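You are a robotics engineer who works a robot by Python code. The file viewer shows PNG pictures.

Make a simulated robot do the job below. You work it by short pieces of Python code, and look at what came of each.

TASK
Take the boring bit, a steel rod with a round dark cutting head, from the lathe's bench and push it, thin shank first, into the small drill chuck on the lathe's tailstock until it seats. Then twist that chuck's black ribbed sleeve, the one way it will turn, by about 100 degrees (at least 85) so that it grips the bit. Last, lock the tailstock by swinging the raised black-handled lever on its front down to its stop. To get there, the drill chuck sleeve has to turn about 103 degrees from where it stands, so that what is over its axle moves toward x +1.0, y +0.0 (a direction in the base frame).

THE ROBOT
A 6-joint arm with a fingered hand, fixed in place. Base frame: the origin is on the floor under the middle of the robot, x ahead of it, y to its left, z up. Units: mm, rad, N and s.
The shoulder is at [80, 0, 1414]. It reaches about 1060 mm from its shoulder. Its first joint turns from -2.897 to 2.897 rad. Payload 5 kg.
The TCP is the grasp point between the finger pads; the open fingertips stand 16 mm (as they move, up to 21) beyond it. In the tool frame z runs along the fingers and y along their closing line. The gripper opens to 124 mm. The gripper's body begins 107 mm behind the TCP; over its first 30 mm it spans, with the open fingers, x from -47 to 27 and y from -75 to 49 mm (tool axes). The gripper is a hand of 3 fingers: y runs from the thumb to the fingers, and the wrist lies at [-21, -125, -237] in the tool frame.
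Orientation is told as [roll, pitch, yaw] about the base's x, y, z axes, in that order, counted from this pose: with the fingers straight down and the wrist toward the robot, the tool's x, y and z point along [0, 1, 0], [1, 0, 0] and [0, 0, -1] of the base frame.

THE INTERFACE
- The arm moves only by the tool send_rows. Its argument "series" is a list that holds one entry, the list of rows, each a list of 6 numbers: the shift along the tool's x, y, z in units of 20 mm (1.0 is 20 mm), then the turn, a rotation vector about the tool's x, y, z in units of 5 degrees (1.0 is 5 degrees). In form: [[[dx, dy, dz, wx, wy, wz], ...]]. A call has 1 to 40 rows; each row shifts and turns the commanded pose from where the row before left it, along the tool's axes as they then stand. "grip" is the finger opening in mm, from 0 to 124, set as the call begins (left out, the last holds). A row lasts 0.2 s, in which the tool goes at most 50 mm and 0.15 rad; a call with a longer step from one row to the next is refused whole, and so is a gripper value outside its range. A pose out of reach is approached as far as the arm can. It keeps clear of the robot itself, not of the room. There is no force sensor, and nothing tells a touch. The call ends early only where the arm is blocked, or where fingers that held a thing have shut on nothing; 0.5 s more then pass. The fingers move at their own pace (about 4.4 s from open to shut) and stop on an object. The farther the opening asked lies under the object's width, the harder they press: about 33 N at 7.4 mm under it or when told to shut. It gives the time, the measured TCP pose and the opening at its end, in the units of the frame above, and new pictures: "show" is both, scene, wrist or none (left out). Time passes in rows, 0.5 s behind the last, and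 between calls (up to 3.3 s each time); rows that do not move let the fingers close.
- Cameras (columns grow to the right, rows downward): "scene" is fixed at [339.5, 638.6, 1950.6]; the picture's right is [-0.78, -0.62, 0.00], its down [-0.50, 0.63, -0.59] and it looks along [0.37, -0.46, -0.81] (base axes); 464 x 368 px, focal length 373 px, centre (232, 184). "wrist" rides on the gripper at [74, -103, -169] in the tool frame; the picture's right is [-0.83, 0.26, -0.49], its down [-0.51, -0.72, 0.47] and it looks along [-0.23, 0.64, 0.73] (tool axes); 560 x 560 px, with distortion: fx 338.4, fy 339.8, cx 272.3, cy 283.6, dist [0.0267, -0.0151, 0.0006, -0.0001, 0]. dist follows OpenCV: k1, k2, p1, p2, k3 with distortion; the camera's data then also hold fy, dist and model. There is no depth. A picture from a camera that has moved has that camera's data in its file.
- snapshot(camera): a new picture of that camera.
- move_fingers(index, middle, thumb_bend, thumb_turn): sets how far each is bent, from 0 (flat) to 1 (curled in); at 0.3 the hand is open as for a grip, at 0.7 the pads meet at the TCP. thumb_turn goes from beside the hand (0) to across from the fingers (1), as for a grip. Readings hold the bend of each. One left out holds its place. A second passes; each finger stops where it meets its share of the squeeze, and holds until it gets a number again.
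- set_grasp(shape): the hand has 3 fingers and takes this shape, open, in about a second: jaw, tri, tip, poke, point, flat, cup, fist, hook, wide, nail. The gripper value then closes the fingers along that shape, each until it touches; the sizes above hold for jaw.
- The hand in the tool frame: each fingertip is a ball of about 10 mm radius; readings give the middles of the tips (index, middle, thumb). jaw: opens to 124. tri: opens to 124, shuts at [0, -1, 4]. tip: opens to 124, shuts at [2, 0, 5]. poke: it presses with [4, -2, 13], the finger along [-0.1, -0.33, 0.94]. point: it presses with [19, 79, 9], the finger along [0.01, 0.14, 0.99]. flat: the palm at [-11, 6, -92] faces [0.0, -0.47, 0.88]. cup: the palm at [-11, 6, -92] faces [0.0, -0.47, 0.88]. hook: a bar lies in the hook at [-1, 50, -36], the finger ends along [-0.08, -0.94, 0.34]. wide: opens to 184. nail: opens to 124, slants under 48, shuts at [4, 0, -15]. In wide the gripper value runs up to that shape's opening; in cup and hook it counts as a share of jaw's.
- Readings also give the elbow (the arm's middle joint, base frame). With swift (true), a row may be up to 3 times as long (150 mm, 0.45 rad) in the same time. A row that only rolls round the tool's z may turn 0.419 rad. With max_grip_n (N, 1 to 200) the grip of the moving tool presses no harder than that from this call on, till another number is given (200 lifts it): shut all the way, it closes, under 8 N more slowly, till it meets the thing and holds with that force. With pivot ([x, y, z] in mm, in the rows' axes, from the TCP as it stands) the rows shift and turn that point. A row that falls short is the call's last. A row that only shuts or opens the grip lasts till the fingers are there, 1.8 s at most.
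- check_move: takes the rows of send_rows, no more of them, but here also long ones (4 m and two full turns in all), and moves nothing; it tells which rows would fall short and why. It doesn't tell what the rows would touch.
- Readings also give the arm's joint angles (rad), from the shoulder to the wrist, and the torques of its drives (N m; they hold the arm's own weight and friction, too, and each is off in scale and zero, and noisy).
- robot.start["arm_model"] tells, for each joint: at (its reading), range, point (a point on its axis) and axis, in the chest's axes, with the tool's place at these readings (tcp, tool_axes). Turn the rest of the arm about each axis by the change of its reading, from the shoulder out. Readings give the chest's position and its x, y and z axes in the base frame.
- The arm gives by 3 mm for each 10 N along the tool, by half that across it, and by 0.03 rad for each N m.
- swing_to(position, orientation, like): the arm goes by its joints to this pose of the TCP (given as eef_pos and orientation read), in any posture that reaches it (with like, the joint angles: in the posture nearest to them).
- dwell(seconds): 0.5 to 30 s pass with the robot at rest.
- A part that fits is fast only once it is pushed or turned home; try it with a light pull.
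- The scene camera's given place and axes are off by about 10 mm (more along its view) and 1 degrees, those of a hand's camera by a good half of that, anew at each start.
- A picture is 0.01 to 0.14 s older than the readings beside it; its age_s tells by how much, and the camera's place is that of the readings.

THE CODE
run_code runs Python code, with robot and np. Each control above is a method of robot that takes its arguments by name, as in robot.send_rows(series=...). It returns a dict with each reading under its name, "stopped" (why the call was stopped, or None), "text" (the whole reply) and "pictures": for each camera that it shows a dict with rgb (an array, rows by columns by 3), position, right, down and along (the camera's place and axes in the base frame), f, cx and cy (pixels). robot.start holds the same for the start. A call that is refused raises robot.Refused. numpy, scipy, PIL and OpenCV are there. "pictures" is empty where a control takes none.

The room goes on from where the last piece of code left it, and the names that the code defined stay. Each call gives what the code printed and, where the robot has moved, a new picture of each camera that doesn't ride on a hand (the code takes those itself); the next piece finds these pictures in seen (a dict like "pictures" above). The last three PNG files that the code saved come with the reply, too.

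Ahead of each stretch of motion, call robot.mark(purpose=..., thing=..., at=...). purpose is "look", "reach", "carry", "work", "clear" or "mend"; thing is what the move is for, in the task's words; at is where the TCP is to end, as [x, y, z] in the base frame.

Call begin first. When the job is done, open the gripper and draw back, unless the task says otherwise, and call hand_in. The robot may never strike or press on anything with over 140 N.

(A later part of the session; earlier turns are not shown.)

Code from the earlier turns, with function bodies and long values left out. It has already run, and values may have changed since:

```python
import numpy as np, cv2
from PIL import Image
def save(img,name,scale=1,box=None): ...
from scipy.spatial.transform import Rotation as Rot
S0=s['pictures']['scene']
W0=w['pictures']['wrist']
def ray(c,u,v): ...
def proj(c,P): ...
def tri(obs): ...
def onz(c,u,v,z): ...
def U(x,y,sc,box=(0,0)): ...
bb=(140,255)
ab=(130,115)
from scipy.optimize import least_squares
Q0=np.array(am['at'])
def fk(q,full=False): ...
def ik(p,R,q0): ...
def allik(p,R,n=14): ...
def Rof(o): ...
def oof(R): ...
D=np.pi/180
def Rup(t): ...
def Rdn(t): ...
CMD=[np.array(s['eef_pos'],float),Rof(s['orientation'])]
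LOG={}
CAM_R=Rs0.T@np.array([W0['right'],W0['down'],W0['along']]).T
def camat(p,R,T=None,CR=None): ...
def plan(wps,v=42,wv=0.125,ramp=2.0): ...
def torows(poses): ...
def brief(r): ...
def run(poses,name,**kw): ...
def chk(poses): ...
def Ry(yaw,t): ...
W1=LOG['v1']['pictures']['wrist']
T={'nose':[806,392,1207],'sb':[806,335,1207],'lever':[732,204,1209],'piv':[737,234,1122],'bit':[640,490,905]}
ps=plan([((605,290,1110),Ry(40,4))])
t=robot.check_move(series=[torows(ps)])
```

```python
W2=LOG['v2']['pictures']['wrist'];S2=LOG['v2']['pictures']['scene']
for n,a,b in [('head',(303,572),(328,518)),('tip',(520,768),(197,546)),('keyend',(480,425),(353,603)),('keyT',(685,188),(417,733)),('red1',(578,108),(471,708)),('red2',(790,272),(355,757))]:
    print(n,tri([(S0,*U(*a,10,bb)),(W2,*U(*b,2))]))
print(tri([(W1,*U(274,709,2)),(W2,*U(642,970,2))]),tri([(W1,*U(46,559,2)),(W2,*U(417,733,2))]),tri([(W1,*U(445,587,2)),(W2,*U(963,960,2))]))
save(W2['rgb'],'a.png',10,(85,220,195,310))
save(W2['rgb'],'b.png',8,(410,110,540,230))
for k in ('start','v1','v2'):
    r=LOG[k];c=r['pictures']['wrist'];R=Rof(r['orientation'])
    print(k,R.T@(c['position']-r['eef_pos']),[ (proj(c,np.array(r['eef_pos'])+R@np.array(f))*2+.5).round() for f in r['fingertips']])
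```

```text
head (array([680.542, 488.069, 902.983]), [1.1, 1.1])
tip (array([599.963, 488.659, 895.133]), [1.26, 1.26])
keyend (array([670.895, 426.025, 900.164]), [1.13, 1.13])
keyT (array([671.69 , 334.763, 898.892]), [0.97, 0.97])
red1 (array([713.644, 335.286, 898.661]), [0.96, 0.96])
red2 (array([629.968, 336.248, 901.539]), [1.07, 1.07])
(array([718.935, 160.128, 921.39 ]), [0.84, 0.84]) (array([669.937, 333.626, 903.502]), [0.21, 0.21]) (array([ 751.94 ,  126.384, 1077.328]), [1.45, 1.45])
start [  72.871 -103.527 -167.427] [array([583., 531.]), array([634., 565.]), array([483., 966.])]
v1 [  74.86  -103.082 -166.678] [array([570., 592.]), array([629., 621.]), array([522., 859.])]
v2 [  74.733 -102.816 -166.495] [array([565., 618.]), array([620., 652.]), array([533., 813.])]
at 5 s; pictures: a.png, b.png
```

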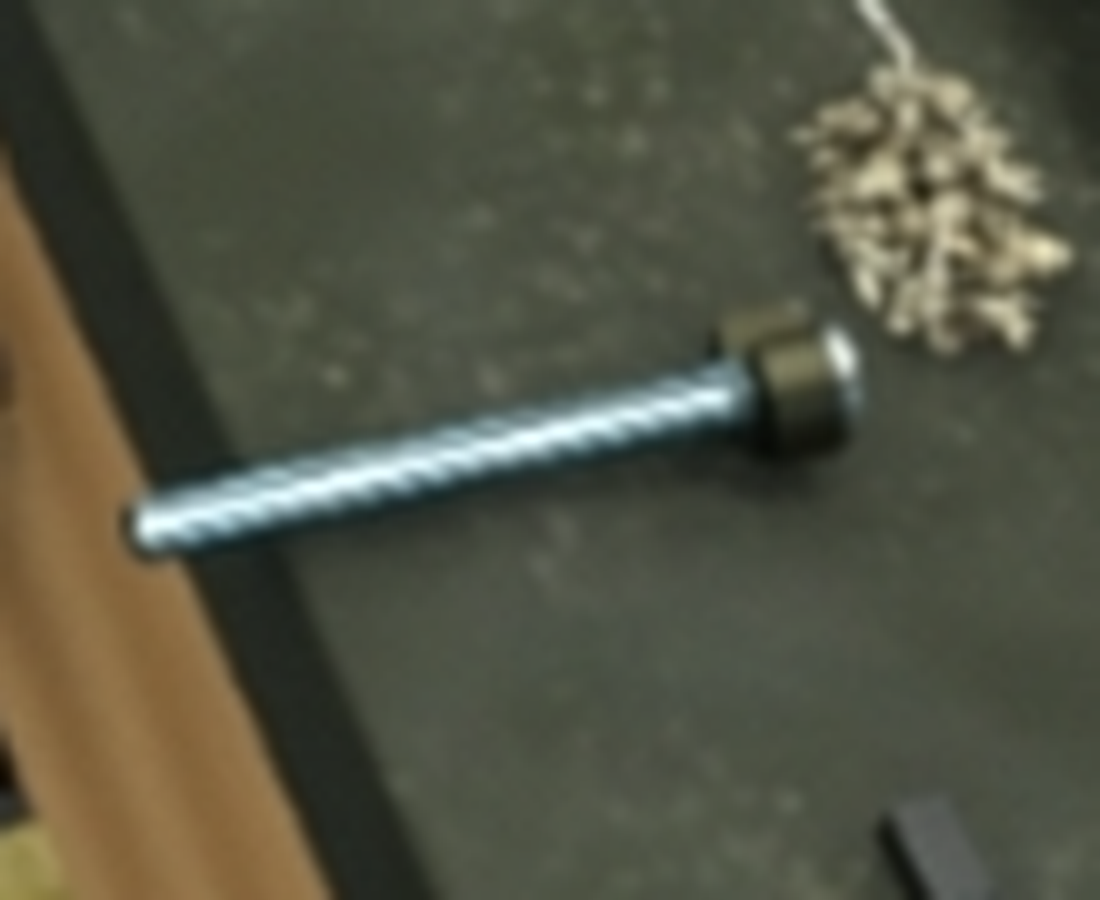

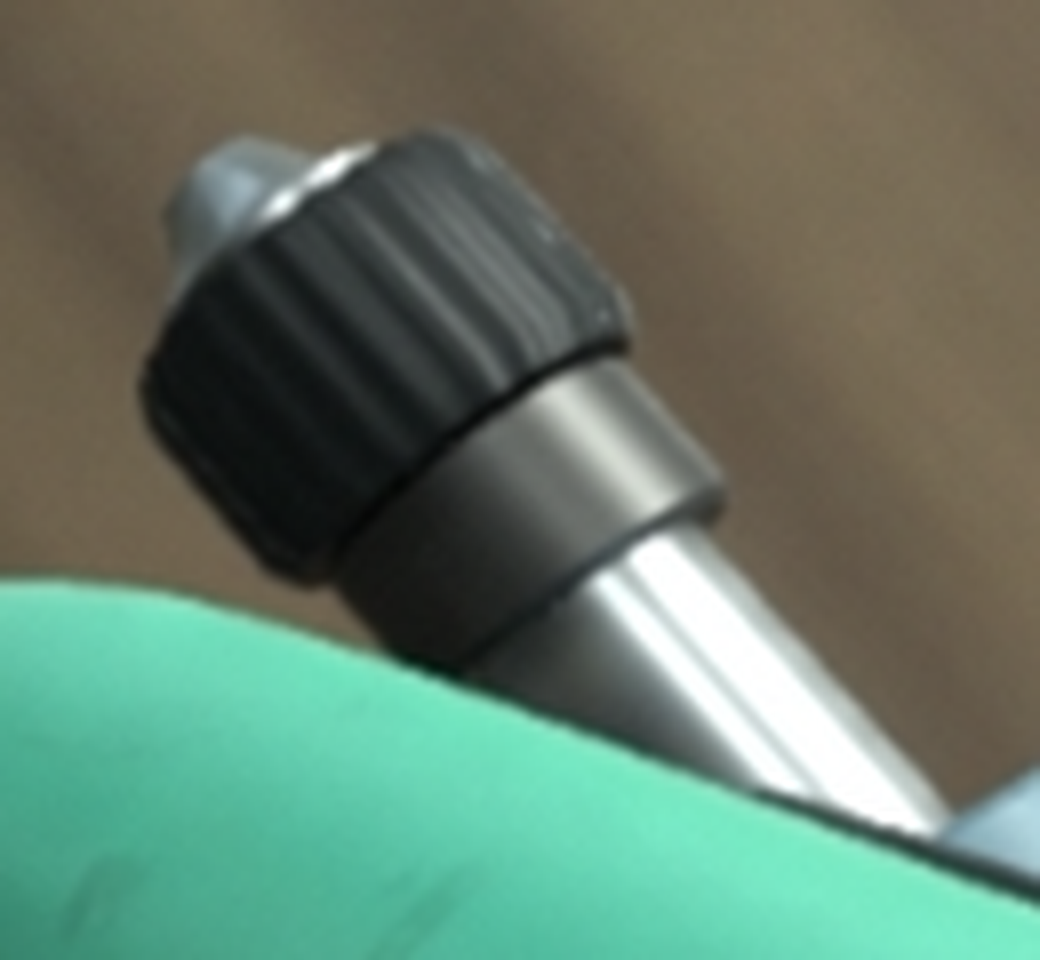

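```python
ps=plan([((647,488.5,955),Ry(90,0))])
t=robot.check_move(series=[torows(ps)]);print(t['text'])
if 'every row' in t['text']:
    r=run(ps,'v3',grip=26)
    save(r['pictures']['wrist']['rgb'],'w.png',2)
    r2=robot.snapshot(camera='wrist');print(r2.keys())
    print({k:v for k,v in r2['pictures']['wrist'].items() if k!='rgb'},{k:v for k,v in r['pictures']['wrist'].items() if k!='rgb'})
for k in ('start','v1','v2','v3'):
    r=LOG[k];c=r['pictures']['wrist'];R=Rof(r['orientation']);M=np.array([c['right'],c['down'],c['along']]).T
    pf,Rf=fk(r['joint angles'])
    print(k,R.T@(c['position']-r['eef_pos']),Rot.from_matrix(R.T@M@CAM_R.T).as_rotvec()/D, 'fk',pf-r['eef_pos'],Rot.from_matrix(Rf@R.T).as_rotvec()/D)
```

```text
every row is in reach
fingertips at the last pose, as now bent (base frame): [[640.0, 519.0, 949.0], [663.0, 519.0, 949.0], [648.0, 454.0, 950.0]]
stopped None t 7.8 pos [647.4, 486.8, 953.5] cmd [647.  488.5 955. ] ori err deg [-0.172  0.172  0.011]
 width 25.9 bend [0.62, 0.62, 0.61, 1.0] tips [[8.5, 21.7, 4.9], [-14.8, 21.8, 4.9], [-0.1, -24.5, 2.5]] 
 q [-0.553, 0.798, 0.0, 0.988, 0.541, -1.436, -0.995] tau [0.33, 26.24, 0.1, 11.72, 1.28, 1.03, -0.01]
dict_keys(['stopped', 'text', 'taken', 'pictures'])
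{'position': array([ 574. ,  385.2, 1122.5]), 'right': array([0.832, 0.265, 0.488]), 'down': array([ 0.506, -0.723, -0.47 ]), 'along': array([ 0.229,  0.638, -0.736]), 'f': 338.4, 'cx': 272.3, 'cy': 283.6, 'fy': 339.8, 'dist': array([ 0.027, -0.015,  0.001, -0.   ,  0.   ]), 'model': 'radial', 'age_s': 0.037} {'position': array([ 574. ,  385.2, 1122.5]), 'right': array([0.832, 0.265, 0.488]), 'down': array([ 0.506, -0.723, -0.47 ]), 'along': array([ 0.229,  0.638, -0.736]), 'f': 338.4, 'cx': 272.3, 'cy': 283.6, 'fy': 339.8, 'dist': array([ 0.027, -0.015,  0.001, -0.   ,  0.   ]), 'model': 'radial', 'age_s': 0.037}
start [  72.871 -103.527 -167.427] [-0. -0.  0.] fk [ 1.036 -1.174  1.623] [-0.134 -0.119  0.056]
v1 [  74.86  -103.082 -166.678] [ 0.093 -0.041 -0.087] fk [ 0.788 -0.539  0.747] [-0.013  0.095 -0.004]
v2 [  74.733 -102.816 -166.495] [ 0.056  0.07  -0.124] fk [ 1.061 -0.64   0.172] [-0.073  0.074  0.018]
v3 [  73.926 -102.092 -168.473] [ 0.012  0.125 -0.146] fk [1.34  0.249 1.497] [-0.059 -0.055  0.018]
at 8 s; pictures: scene, w.png
```

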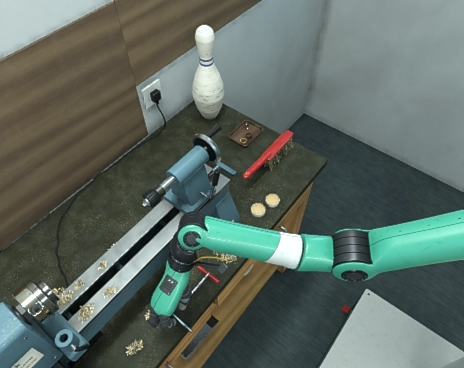

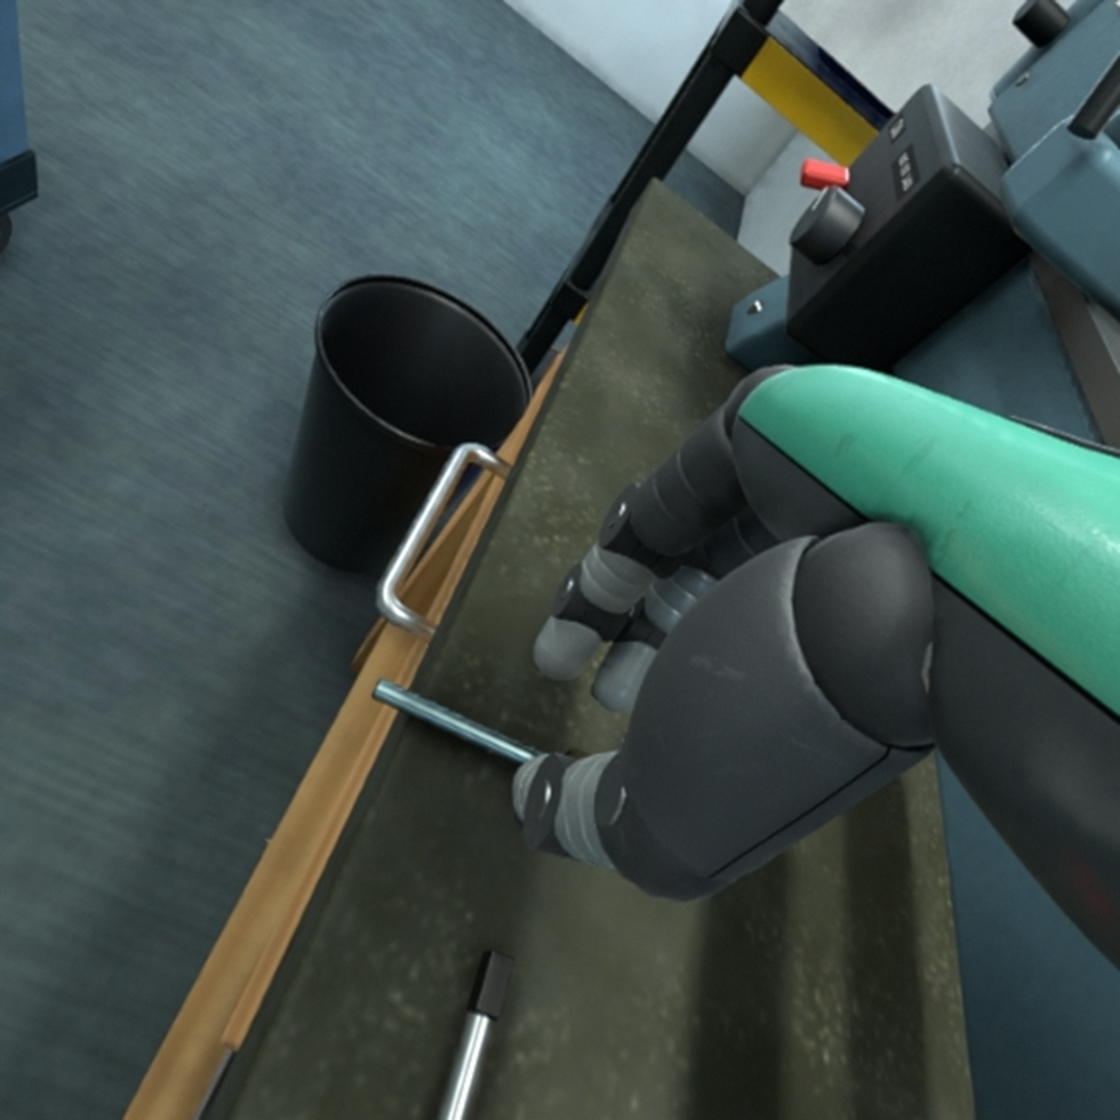

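```python
W3=LOG['v3']['pictures']['wrist'];S3=LOG['v3']['pictures']['scene']
for k in ('start','v1','v2','v3'):
    r=LOG[k];c=r['pictures']['wrist'];M=np.array([c['right'],c['down'],c['along']]).T
    pf,Rf=fk(r['joint angles']);print(k,Rf.T@(c['position']-pf),Rot.from_matrix(Rf.T@M@CAM_R.T).as_rotvec()/D)
def avg(cam,n=6):
    ims=[robot.snapshot(camera=cam)['pictures'][cam] for i in range(n)]
    c=dict(ims[-1]);c['rgb']=np.mean([i['rgb'].astype(np.float32) for i in ims],0);return c
W3=avg('wrist');S3=avg('scene')
hand=np.zeros((560,560),np.uint8)
cv2.fillPoly(hand,[(np.array([(770,355),(860,350),(1120,440),(1120,990),(930,770),(700,960),(620,1010),(470,1055),(445,980),(490,800),(600,740),(525,680),(560,520),(630,440)])/2).astype(np.int32)],1)
def rect(c,z,x0,x1,y0,y1,res=1.0):
    X,Y=np.meshgrid(np.arange(x0,x1,res),np.arange(y0,y1,res),indexing='ij')
    P=np.stack([X.ravel(),Y.ravel(),np.full(X.size,z)],1)
    uv=proj(c,P).reshape(*X.shape,2).astype(np.float32)
    d=P-c['position'];ok=((d@c['along'])/np.linalg.norm(d,axis=1)>0.62).reshape(X.shape)
    im=cv2.remap(np.asarray(c['rgb'],np.float32),uv[...,0],uv[...,1],cv2.INTER_CUBIC)
    m=(1-hand) if 'dist' in c else np.ones(c['rgb'].shape[:2],np.uint8)
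    mk=cv2.remap(m,uv[...,0],uv[...,1],cv2.INTER_NEAREST)*ok
    return np.clip(im,0,255)*mk[...,None],mk
ims=[rect(c,894,580,900,-300,1100)[0] for c in (W0,W1,W2,W3,S0)]
save(np.vstack(ims),'a.png',1)
```

```text
start [  73.759 -104.145 -166.193] [0.119 0.134 0.056]
v1 [  75.771 -103.982 -165.87 ] [ 0.002 -0.071 -0.099]
v2 [  75.913 -103.511 -166.18 ] [-0.047  0.078 -0.105]
v3 [  75.131 -102.486 -166.938] [-0.048  0.181 -0.129]
at 8 s; pictures: a.png
```

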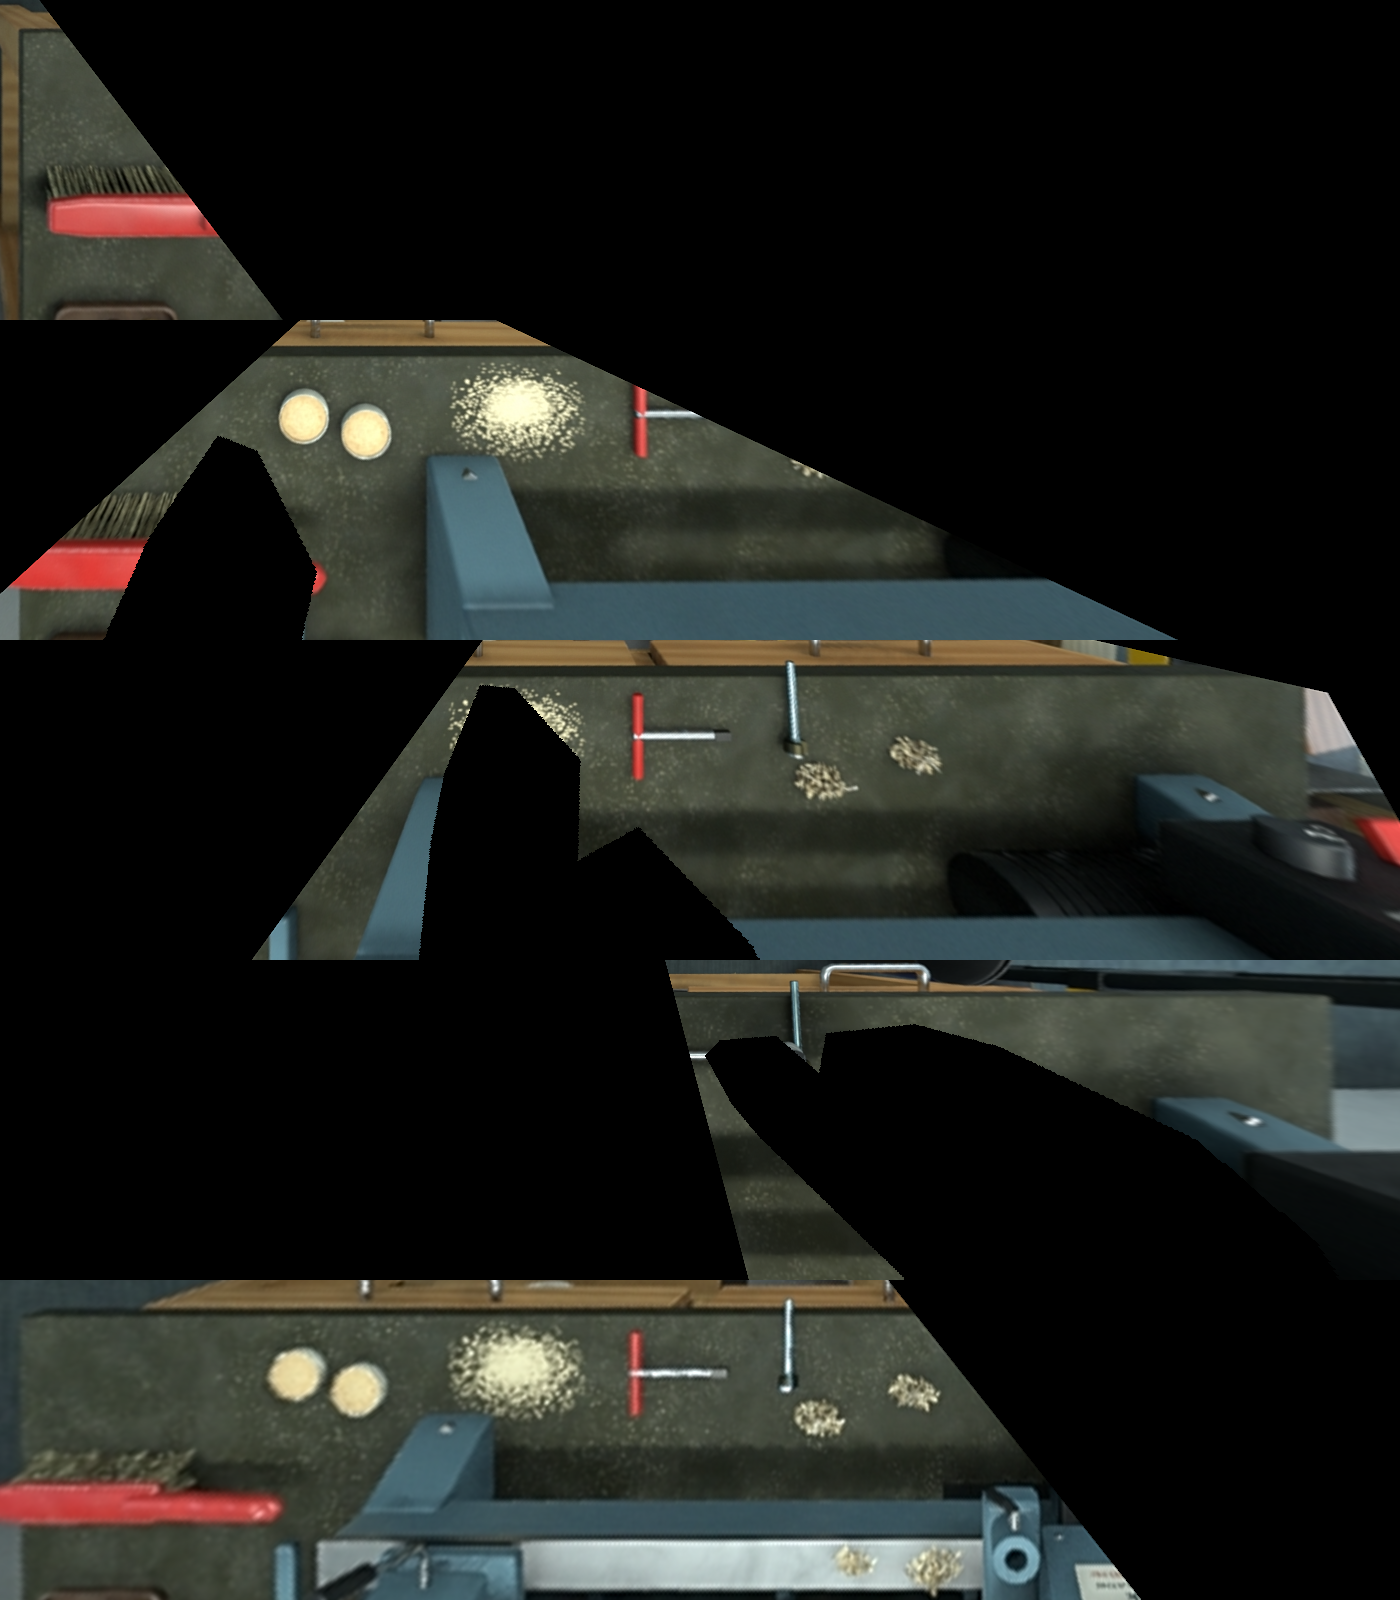

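```python
def handmask(poly):
    m=np.zeros((560,560),np.uint8);cv2.fillPoly(m,[(np.array(poly)/2).astype(np.int32)],1);return m
HM={'W0':hand.copy(),'W1':handmask([(770,355),(860,350),(1120,440),(1120,990),(930,770),(700,960),(500,945),(475,860),(520,810),(610,780),(620,670),(540,620),(570,530),(630,440)]),
'W2':handmask([(770,355),(860,350),(1120,440),(1120,990),(930,770),(700,930),(510,890),(495,790),(610,750),(600,690),(530,650),(570,530),(630,440)])}
HM['W3']=handmask([(770,355),(860,350),(1120,440),(1120,990),(930,770),(700,915),(510,860),(500,760),(610,735),(590,710),(520,670),(570,530),(630,440)])
X0,Y0=600,-300
def bmask(rgb):
    f=cv2.GaussianBlur(rgb.astype(np.float32),(0,0),1.5);R,G,B=f[...,0],f[...,1],f[...,2]
    return ((G>B*1.04)&(G>R*0.96)&(G<R*1.25)&(G>25)).astype(np.uint8)
def prep(name,c,z):
    global hand
    if name in HM: hand=HM[name]
    im,mk=rect(c,z,X0,1200,Y0,1000)
    mk=(mk*bmask(im)).astype(np.uint8)
    mk[:19]=0;mk[:,:25]=0
    for x0,x1,y0,y1 in [(620,730,322,355),(660,690,330,440),(590,705,475,512),(640,730,-40,100),(730,900,-300,40),(690,750,488,562),(668,722,582,648)]:
        mk[max(0,x0-X0):x1-X0,y0-Y0:y1-Y0]=0
    mk=cv2.erode(mk,np.ones((7,7),np.uint8))
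    g=np.log(im.mean(2)+10).astype(np.float32)
    h=cv2.GaussianBlur(g,(0,0),1.0)-cv2.GaussianBlur(g*mk,(0,0),5)/(cv2.GaussianBlur(mk.astype(np.float32),(0,0),5)+1e-6)
    return (h*mk).astype(np.float32),mk
def match(A,B,ca,cb,z,h=20,sr=16,th=.55):
    out=[];(a,ma),(b,mb)=A,B
    for i in range(h+sr,a.shape[0]-h-sr,20):
        for j in range(h+sr,a.shape[1]-h-sr,20):
            if ma[i-h:i+h+1,j-h:j+h+1].mean()<.8 or mb[i-h:i+h+1,j-h:j+h+1].mean()<.8: continue
            m=cv2.matchTemplate(b[i-h-sr:i+h+sr+1,j-h-sr:j+h+sr+1],a[i-h:i+h+1,j-h:j+h+1],cv2.TM_CCOEFF_NORMED)
            u,v=np.unravel_index(m.argmax(),m.shape)
            if m[u,v]<th or min(u,v)==0 or max(u,v)==2*sr: continue
            du=.5*(m[u-1,v]-m[u+1,v])/(m[u-1,v]-2*m[u,v]+m[u+1,v]);dv=.5*(m[u,v-1]-m[u,v+1])/(m[u,v-1]-2*m[u,v]+m[u,v+1])
            Pa=[X0+i,Y0+j,z];Pb=[X0+i+u+du-sr,Y0+j+v+dv-sr,z]
            out.append((proj(ca,Pa),proj(cb,Pb),m[u,v],Pa,np.subtract(Pb,Pa)))
    return out
CAMS={'W0':W0,'W1':W1,'W2':W2,'W3':W3,'S':S0}
PR={k:prep(k,c,896) for k,c in CAMS.items()}
import itertools
MT={}
for a,b in itertools.combinations(CAMS,2):
    m=match(PR[a],PR[b],CAMS[a],CAMS[b],896)
    if m: MT[a,b]=m;d=np.array([x[4] for x in m]);print(a,b,len(m),np.median(d,0),d.std(0),np.mean([x[2] for x in m]))
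save(W3['rgb'],'a.png',7,(175,280,335,440))
```

```text
W0 W1 8 [11.494  3.623  0.   ] [0.198 0.127 0.   ] 0.8067431
W0 W2 2 [15.121 -3.029  0.   ] [0.21 0.04 0.  ] 0.88130176
W0 S 76 [9.764 3.962 0.   ] [2.117 3.59  0.   ] 0.6920145
W1 W2 87 [2.039 2.455 0.   ] [0.634 2.135 0.   ] 0.9034344
W1 W3 11 [5.155 7.724 0.   ] [0.815 0.544 0.   ] 0.8449913
W1 S 95 [-0.16   1.584  0.   ] [0.712 2.065 0.   ] 0.7611079
W2 W3 37 [1.943 9.742 0.   ] [1.03  4.446 0.   ] 0.87526375
W2 S 107 [-1.753  1.956  0.   ] [3.755 2.716 0.   ] 0.74741536
W3 S 8 [-4.319 -1.701  0.   ] [1.418 0.375 0.   ] 0.72303486
at 8 s; pictures: a.png
```

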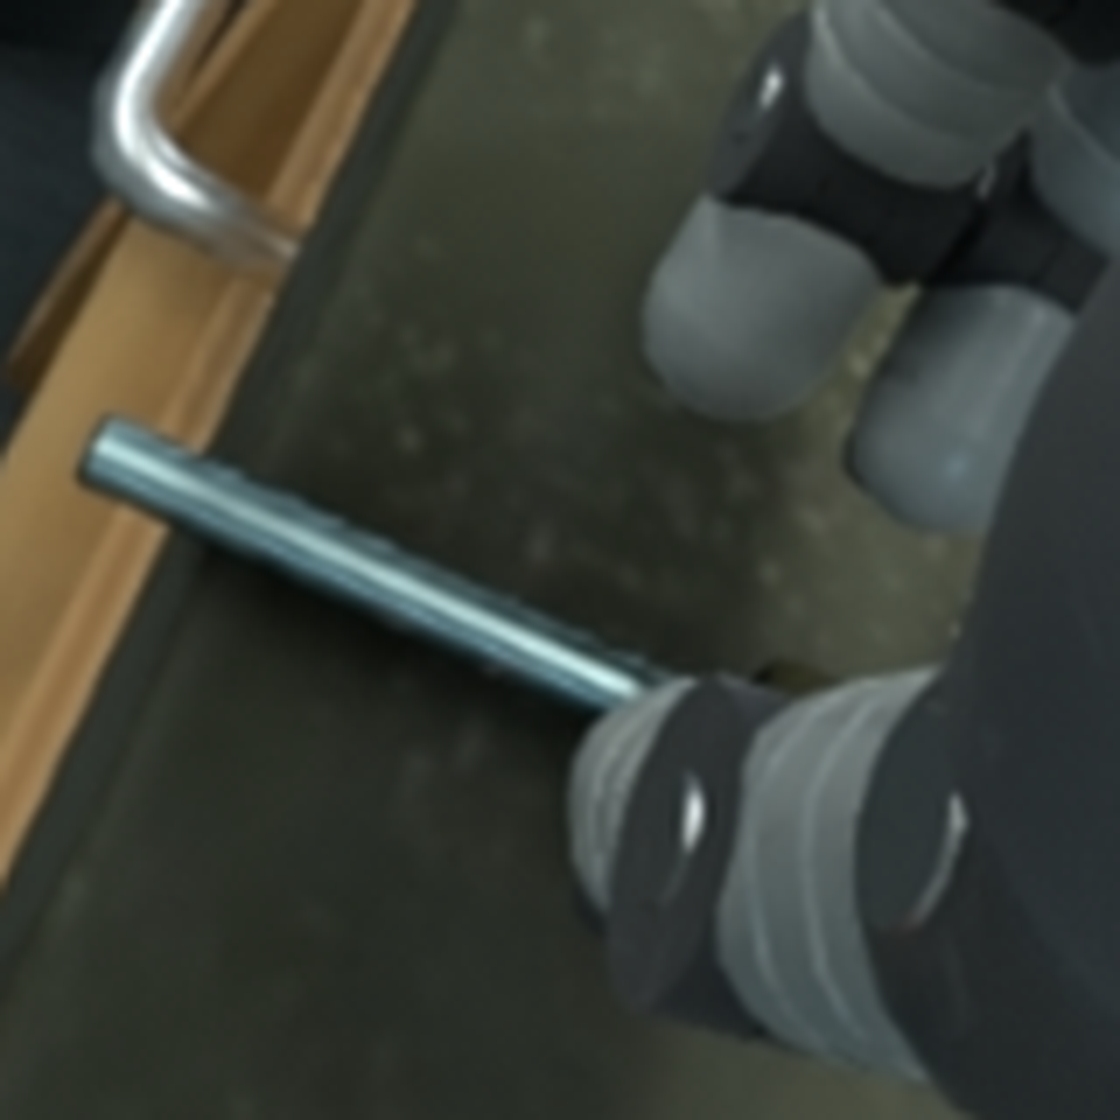

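```python
VIEW={'W0':'start','W1':'v1','W2':'v2','W3':'v3'}
def Mof(c):
    u,_,vt=np.linalg.svd(np.array([c['right'],c['down'],c['along']]).T);return u@vt
def nominal():
    global NT,NR
    rs=[r for r in LOG.values() if 'wrist' in r['pictures']]
    NT=np.mean([Rof(r['orientation']).T@(r['pictures']['wrist']['position']-r['eef_pos']) for r in rs],0)
    NR=Rot.from_matrix([Rof(r['orientation']).T@Mof(r['pictures']['wrist']) for r in rs]).mean().as_matrix()
nominal()
def toolpose(r):
    c=r['pictures']['wrist'];Rc=Mof(c)@NR.T;Re=Rof(r['orientation'])
    R=Rot.from_matrix([Rc,Re]).mean().as_matrix()
    return (np.array(r['eef_pos'])+c['position']-R@NT)/2,R
def mkcam(base,p,M):
    c=dict(base);c.update(position=p,right=M[:,0],down=M[:,1],along=M[:,2]);return c
ex=lambda v:Rot.from_rotvec(np.array(v,float)*D).as_matrix()
def norm_uv(c,uv):
    uv=np.array(uv,float).reshape(-1,2)
    if 'dist' in c:
        K=np.array([[c['f'],0,c['cx']],[0,c['fy'],c['cy']],[0,0,1]]);xy=cv2.undistortPoints(uv[:,None],K,np.array(c['dist'],float))[:,0]
    else: xy=(uv-[c['cx'],c['cy']])/c['f']
    return np.c_[xy,np.ones(len(xy))]
FT=[('v3',0,U(740,325,7,(175,280))),('v3',1,U(940,440,7,(175,280))),('v2',0,U(568,629,2)),('v2',1,U(624,663,2)),('v1',0,U(577,603,2)),('v1',1,U(632,633,2)),('start',1,U(644,577,2))]
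PTS=[[('W1',U(274,709,2)),('W2',U(642,970,2)),('S',U(925,958,9,ab))],
     [('W1',U(445,587,2)),('W2',U(963,960,2)),('S',U(900,580,9,ab))],
     [('W2',U(184,124,2)),('W3',U(755,308,2))],
     [('W1',U(684,377,2)),('S',U(805,105,9,ab))],
     [('W0',U(232,88,2)),('S',U(466,288,3))],[('W0',U(167,463,2)),('S',U(730,421,3))]]
def build(x):
    Tm=NT+x[0:3];Rm=ex(x[3:6])@NR;cs={};tp={}
    for i,(k,v) in enumerate(VIEW.items()):
        p,R=TP[k];d=x[13+6*i:19+6*i];p=p+d[:3];R=ex(d[3:])@R
        cs[k]=mkcam(CAMS[k],p+R@Tm,R@Rm);tp[k]=(p,R)
    cs['S']=mkcam(CAMS['S'],S0['position']+x[6:9],ex(x[9:12])@Mof(S0))
    return cs,mkcam(W0,Tm,Rm),tp
def res(x):
    cs,ct,tp=build(x);z=896+x[12];out=[]
    for (a,b),(na,ub) in MN.items():
        ca=cs[a];d=na@np.array([ca['right'],ca['down'],ca['along']]);P=ca['position']+d*((z-ca['position'][2])/d[:,2])[:,None]
        out.append(((proj(cs[b],P)-ub)/.4).ravel())
    for k,i,uv in FT: out.append((proj(ct,LOG[k]['fingertips'][i])-uv)/1.5)
    for ob in PTS:
        P,_=tri([(cs[k],*uv) for k,uv in ob])
        for k,uv in ob: out.append((proj(cs[k],P)-uv)/.7)
    out+= [x[0:3]/4,x[3:6]/.5,x[6:9]/10,x[9:12]/1,x[13:]/np.tile([.5]*3+[.06]*3,len(VIEW))]
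    return np.concatenate(out)
def solve():
    global MN,TP,CS,CT,TPS,ZB,XS
    TP={k:toolpose(LOG[v]) for k,v in VIEW.items()}
    MN={k:(norm_uv(CAMS[k[0]],[x[0] for x in m]),np.array([x[1] for x in m])) for k,m in MT.items()}
    r=least_squares(res,np.zeros(13+6*len(VIEW)),loss='soft_l1',f_scale=1.5)
    r=least_squares(res,r.x,loss='cauchy',f_scale=2.5)
    sd=np.sqrt(np.diag(np.linalg.inv(r.jac.T@r.jac)))
    print(r.x[:13],'\nsd',sd[:13],'\n',r.x[13:].reshape(-1,6),'med',np.median(abs(r.fun)))
    CS,CT,TPS=build(r.x);ZB=896+r.x[12];XS=r.x
    print('finger res',[(proj(CT,LOG[k]['fingertips'][i])-uv).round(1) for k,i,uv in FT])
solve()
tip=tri([(CS['S'],*U(520,768,10,bb)),(CS['W2'],*U(130,530,10,(85,220))),(CS['W3'],*U(92,450,7,(175,280)))]);print('tip',tip)
head=tri([(CS['S'],*U(303,572,10,bb)),(CS['W2'],*U(785,380,10,(85,220)))]);print('head',head,'ZB',ZB,TPS['W3'])
```

```text
[  2.286   1.943  -2.76    0.219   0.652   0.007  -0.936  -0.089 -12.552
  -0.064  -0.148  -0.124   5.471] 
sd [0.583 0.655 0.926 0.058 0.052 0.072 1.931 1.678 2.025 0.088 0.094 0.074
 1.329] 
 [[-0.057  0.369  0.185  0.061 -0.008  0.022]
 [ 0.069 -0.548  0.294  0.012 -0.001  0.008]
 [ 0.04   0.009 -0.052 -0.048  0.03   0.021]
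 [-0.049  0.113 -0.429  0.031 -0.047 -0.059]] med 0.2027489392645876
finger res [array([-0.7,  0.2]), array([-0.4,  0.2]), array([ 0.4, -0. ]), array([-0.2, -0.4]), array([-1. ,  0.1]), array([ 1.1, -0.7]), array([0.4, 0.1])]
tip (array([595.027, 490.033, 904.096]), [0.03, 0.46, 0.45])
head (array([673.408, 489.747, 913.584]), [0.24, 0.24]) ZB 901.4706289385012 (array([647.349, 487.347, 953.657]), array([[-1.   ,  0.   , -0.003],
       [ 0.   ,  1.   , -0.002],
       [ 0.003, -0.002, -1.   ]]))
at 8 s; pictures: none, as the robot has not moved
```

```python
Rg=ex([3,0,0])@Ry(90,0)
robot.mark(purpose='reach',thing='boring bit',at=[640.5,491,916])
ps=plan([((641,491,935),Rg),((640.5,491,916),Rg)],v=14,ramp=1)
print(len(ps))
r=run(ps,'g0')
save(r['pictures']['wrist']['rgb'],'a.png',5,(170,250,370,450))
r=run([tuple(CMD)]*1,'g1',grip=0,max_grip_n=16)
save(r['pictures']['wrist']['rgb'],'b.png',5,(170,250,370,450))
save(r['pictures']['scene']['rgb'],'c.png',10,(130,270,220,360))
```

```text
4
stopped None t 9.2 pos [642.0, 490.7, 916.5] cmd [640.5 491.  916. ] ori err deg [-0.193  0.114  0.017]
 width 26.0 bend [0.62, 0.62, 0.61, 1.0] tips [[8.5, 21.7, 4.9], [-14.8, 21.8, 4.9], [-0.1, -24.5, 2.5]] 
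 q [-0.545, 0.749, 0.0, 0.96, 0.597, -1.347, -1.052] tau [-0.68, 22.53, -0.29, 10.23, 0.83, 0.49, -0.1]
stopped None t 10.7 pos [642.0, 491.1, 916.6] cmd [640.5 491.  916. ] ori err deg [0.037 0.057 0.015]
 width 0.1 bend [0.7, 0.7, 0.69, 1.0] tips [[9.5, 6.7, 5.4], [-16.5, 7.9, 4.8], [0.4, -12.7, 4.0]] 
 q [-0.545, 0.749, 0.0, 0.96, 0.6, -1.346, -1.052] tau [-0.07, 22.42, 0.01, 10.72, 0.69, 0.83, -0.1]
at 11 s; pictures: scene, a.png, b.png, c.png
```

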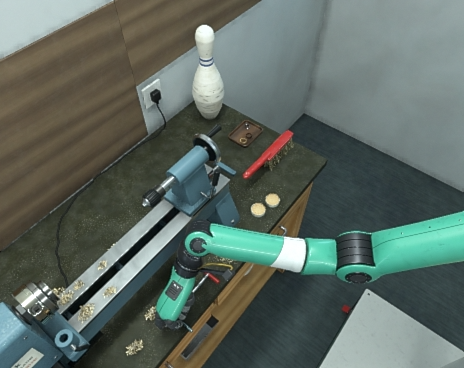

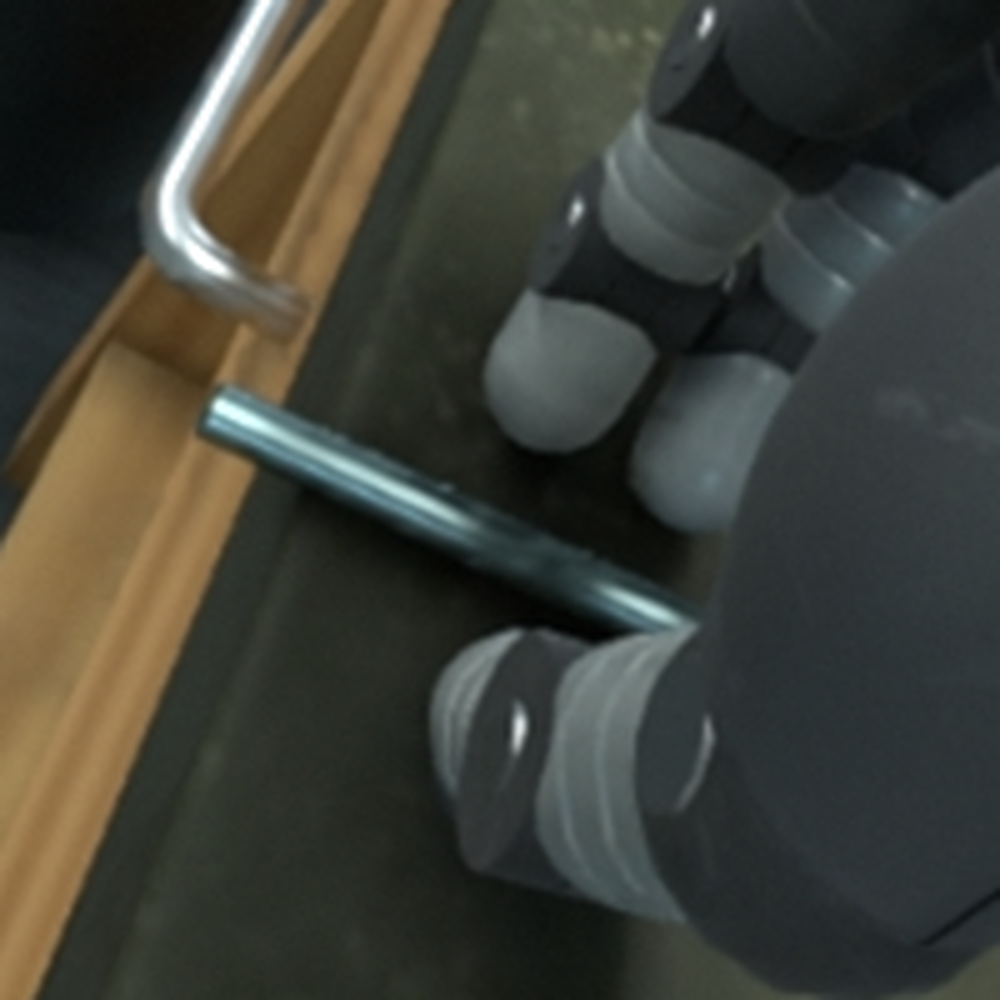

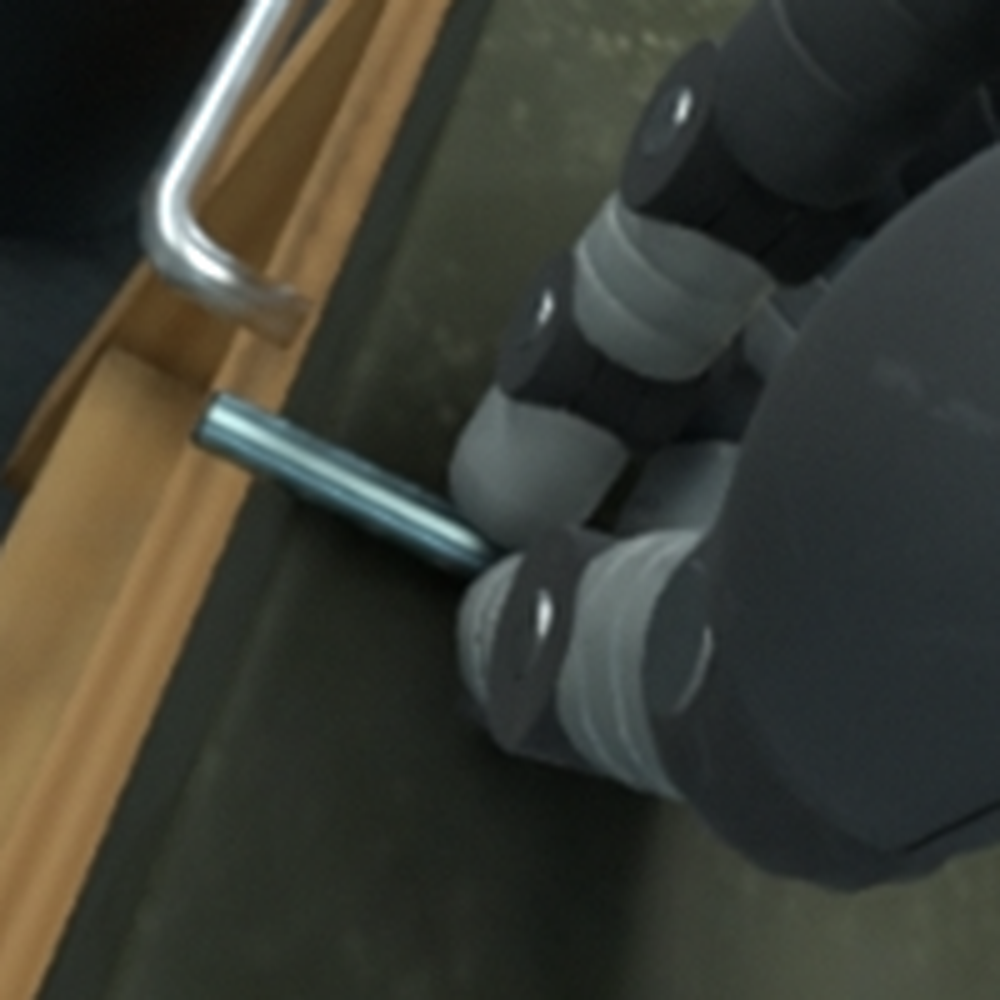

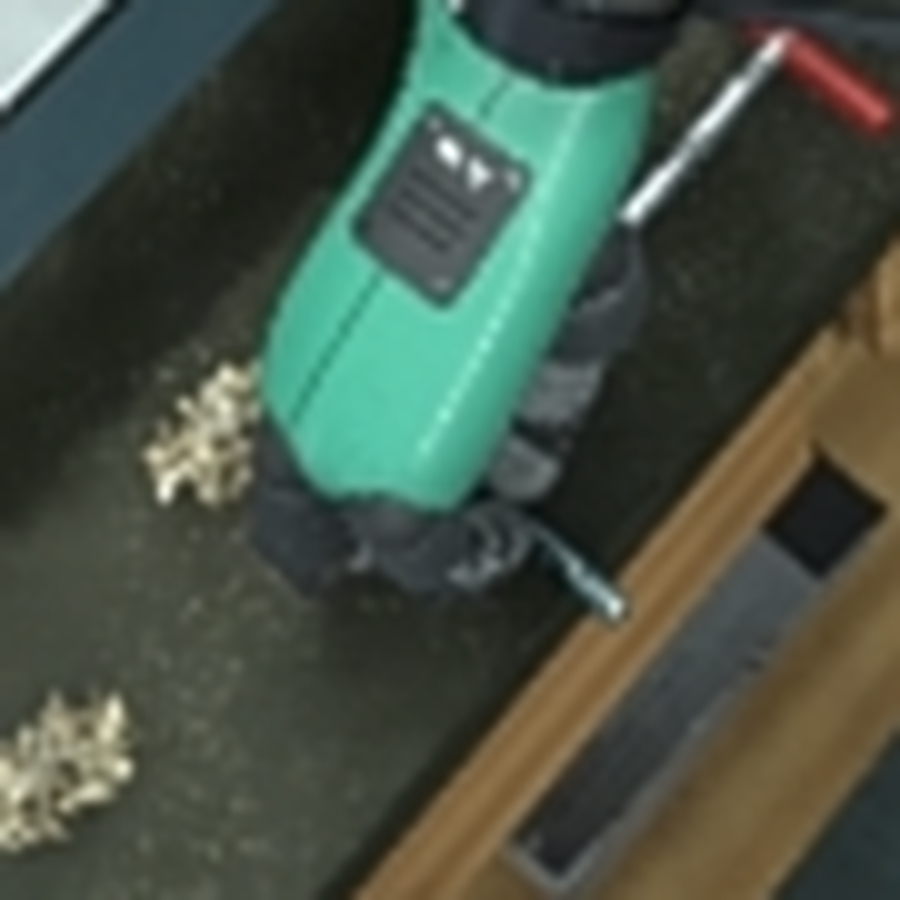

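```python
CAMS['W4']=LOG['g0']['pictures']['wrist'];VIEW['W4']='g0';HM['W4']=HM['W3']
def camfor(r,img=None):
    p,R=toolpose(r);c=mkcam(r['pictures']['wrist'],p+R@CT['position'],R@Mof(CT))
    if img is not None: c['rgb']=img['rgb']
    return c
CS['W4']=camfor(LOG['g0'])
PR={k:prep(k,c,ZB) for k,c in CS.items()}
MT={}
for a,b in itertools.combinations(CS,2):
    m=match(PR[a],PR[b],CS[a],CS[b],ZB,h=16,sr=4,th=.6)
    if m: MT[a,b]=m;d=np.array([x[4] for x in m]);print(a,b,len(m),np.median(d,0),d.std(0))
nominal();solve()
gb=(170,250)
tip=tri([(CS['S'],*U(520,768,10,bb)),(CS['W2'],*U(130,530,10,(85,220))),(CS['W3'],*U(92,450,7,(175,280))),(CS['W4'],*U(210,408,5,gb))]);print('tip',tip)
head=tri([(CS['S'],*U(303,572,10,bb)),(CS['W2'],*U(785,380,10,(85,220)))]);print('head',head,'ZB',ZB,TPS['W4'])
p,R=TPS['W4'];print('tip in tool',R.T@(tip[0]-p),'head',R.T@(head[0]-p))
for k in ('g0','g1'):
    p,R=toolpose(LOG[k]);print(k,p,[p+R@np.array(f) for f in LOG[k]['fingertips']])
print(LOG['g1']['text'])
G1=avg('wrist',10)
save(np.clip(G1['rgb']*1.8,0,255),'a.png',9,(200,300,320,420))
```

```text
code12:15: RuntimeWarning: overflow encountered in cast
  uv=proj(c,P).reshape(*X.shape,2).astype(np.float32)
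W0 W1 6 [0.133 0.31  0.   ] [0.173 0.222 0.   ]
W0 W2 48 [ 0.163 -0.045  0.   ] [0.21  0.167 0.   ]
W0 S 87 [0.1   0.168 0.   ] [0.584 0.558 0.   ]
W1 W2 79 [-0.005  0.063  0.   ] [0.19  0.328 0.   ]
W1 W3 12 [-0.047  0.242  0.   ] [0.155 0.221 0.   ]
W1 S 89 [ 0.123 -0.015  0.   ] [0.44  0.533 0.   ]
W1 W4 12 [-0.206  0.306  0.   ] [0.462 0.323 0.   ]
W2 W3 62 [-0.103  0.033  0.   ] [0.207 0.293 0.   ]
W2 S 103 [0.148 0.082 0.   ] [0.601 0.37  0.   ]
W2 W4 51 [-0.1   -1.271  0.   ] [0.375 0.994 0.   ]
W3 S 9 [0.151 0.071 0.   ] [0.686 0.449 0.   ]
W3 W4 60 [-0.093 -1.333  0.   ] [0.498 1.02  0.   ]
S W4 5 [0.086 0.238 0.   ] [1.05 0.44 0.  ]
[  2.51    2.264  -2.695   0.247   0.645   0.032   0.196   2.036 -13.373
  -0.168  -0.093  -0.154   5.199] 
sd [0.521 0.553 0.845 0.045 0.045 0.065 1.583 1.408 1.88  0.077 0.078 0.067
 1.173] 
 [[-0.047  0.328  0.142  0.036 -0.005  0.038]
 [ 0.004 -0.629  0.507  0.011  0.036 -0.001]
 [ 0.162  0.191 -0.248 -0.057  0.051  0.017]
 [ 0.183  0.291 -0.69   0.03   0.015 -0.061]
 [-0.315 -0.286  0.225  0.059 -0.072  0.001]] med 0.1995565598248561
finger res [array([-0.6,  0.3]), array([-0.4,  0.3]), array([0.5, 0.1]), array([-0.2, -0.3]), array([-0.9,  0.2]), array([ 1.1, -0.6]), array([0.4, 0.2])]
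tip (array([595.072, 490.254, 903.846]), [0.14, 0.57, 0.39, 0.24])
head (array([673.281, 489.93 , 913.457]), [0.2, 0.2]) ZB 901.1990937455031 (array([641.963, 489.732, 917.453]), array([[-1.   , -0.   , -0.001],
       [-0.   ,  0.999,  0.051],
       [ 0.001,  0.051, -0.999]]))
tip in tool [46.879 -0.154 13.654] head [-31.322  -0.012   3.975]
g0 [642.278 490.017 917.228] [array([633.763, 511.931, 913.427]), array([657.063, 512.038, 913.384]), array([642.377, 465.671, 913.516])]
g1 [641.639 490.877 916.735] [array([632.13 , 497.85 , 911.708]), array([658.13 , 499.025, 912.337]), array([641.236, 478.406, 912.071])]
clock: 10.7
eef_pos: [642.0, 491.1, 916.6]
orientation: [0.001, -0.053, 1.571]
gripper_width: 0.1
shape: jaw
bend: [0.7, 0.7, 0.69, 1.0]
fingertips: [[9.5, 6.7, 5.4], [-16.5, 7.9, 4.8], [0.4, -12.7, 4.0]]
joint angles: [-0.545, 0.749, 0.0, 0.96, 0.6, -1.346, -1.052]
joint torques: [-0.07, 22.42, 0.01, 10.72, 0.69, 0.83, -0.1]
elbow: [344.3, 163.3, 1138.7]
joints allow a turn about the tool's z of: [2.443, -0.349]
chest position: [1.0, -0.7, 1414.3]
chest axes: [[1.0, 0.0, 0.0001], [0.0, 1.0, 0.0001], [-0.0001, -0.0001, 1.0]]
at 11 s; pictures: a.png
```

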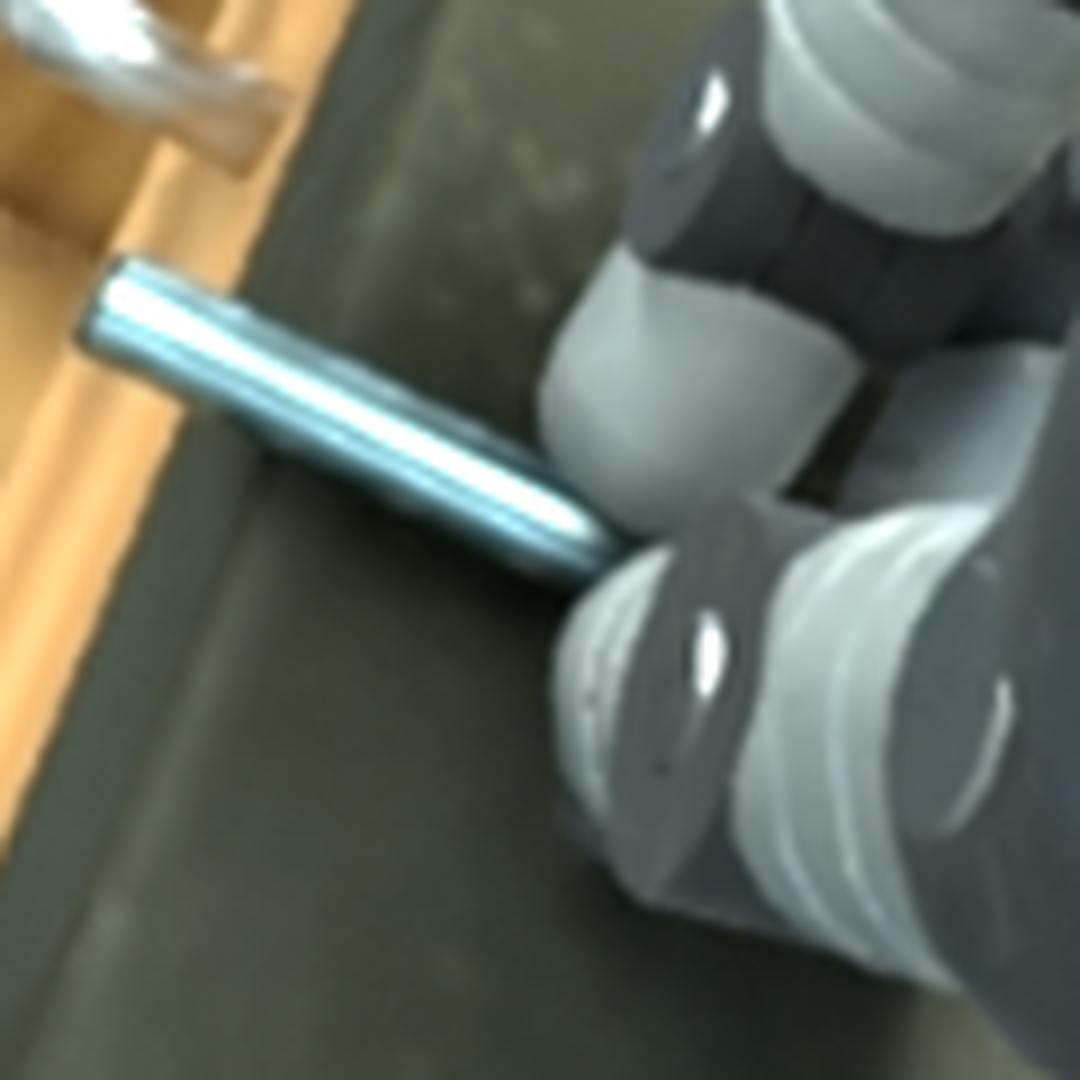

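```python
from PIL import ImageDraw
def overlay(c,box,sc,curves,gain=1,name=None,pts=()):
    im=Image.fromarray(np.clip(np.asarray(c['rgb'],float)*gain,0,255).astype(np.uint8)).crop(box);im=im.resize((im.width*sc,im.height*sc),Image.BICUBIC);d=ImageDraw.Draw(im)
    for cv_ in curves:
        for u,v in np.atleast_2d(cv_):
            x=(u-box[0]+.5)*sc-.5;y=(v-box[1]+.5)*sc-.5;d.ellipse([x-1,y-1,x+1,y+1],fill=(255,0,0))
    if name: im.save(name)
    return im
def ball(c,P,r,n=36):
    d=np.array(P)-c['position'];d=d/np.linalg.norm(d);a=np.cross(d,[0.3,0.1,1]);a/=np.linalg.norm(a);b=np.cross(d,a);t=np.linspace(0,2*np.pi,n)[:,None]
    return proj(c,np.array(P)+r*(np.cos(t)*a+np.sin(t)*b))
tiles=[]
for k in ('start','v1','v2','v3','g0','g1'):
    r=LOG[k];u,v=proj(CT,np.mean(r['fingertips'][:2],0)).astype(int)
    tiles.append(np.array(overlay(r['pictures']['wrist'],(u-38,v-38,u+38,v+38),6,[ball(CT,f,10) for f in r['fingertips']],1.4)))
save(np.vstack([np.hstack(tiles[:3]),np.hstack(tiles[3:])]),'a.png')
tiles=[]
for k in ('start','v1'):
    r=LOG[k];p,R=toolpose(r);F=[p+R@np.array(f) for f in r['fingertips']];u,v=proj(CS['S'],p).astype(int)
    tiles.append(np.array(overlay(r['pictures']['scene'],(u-36,v-24,u+36,v+16),14,[ball(CS['S'],f,10) for f in F],1.2)))
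save(np.vstack(tiles),'b.png')
```

```text
at 11 s; pictures: a.png, b.png
```

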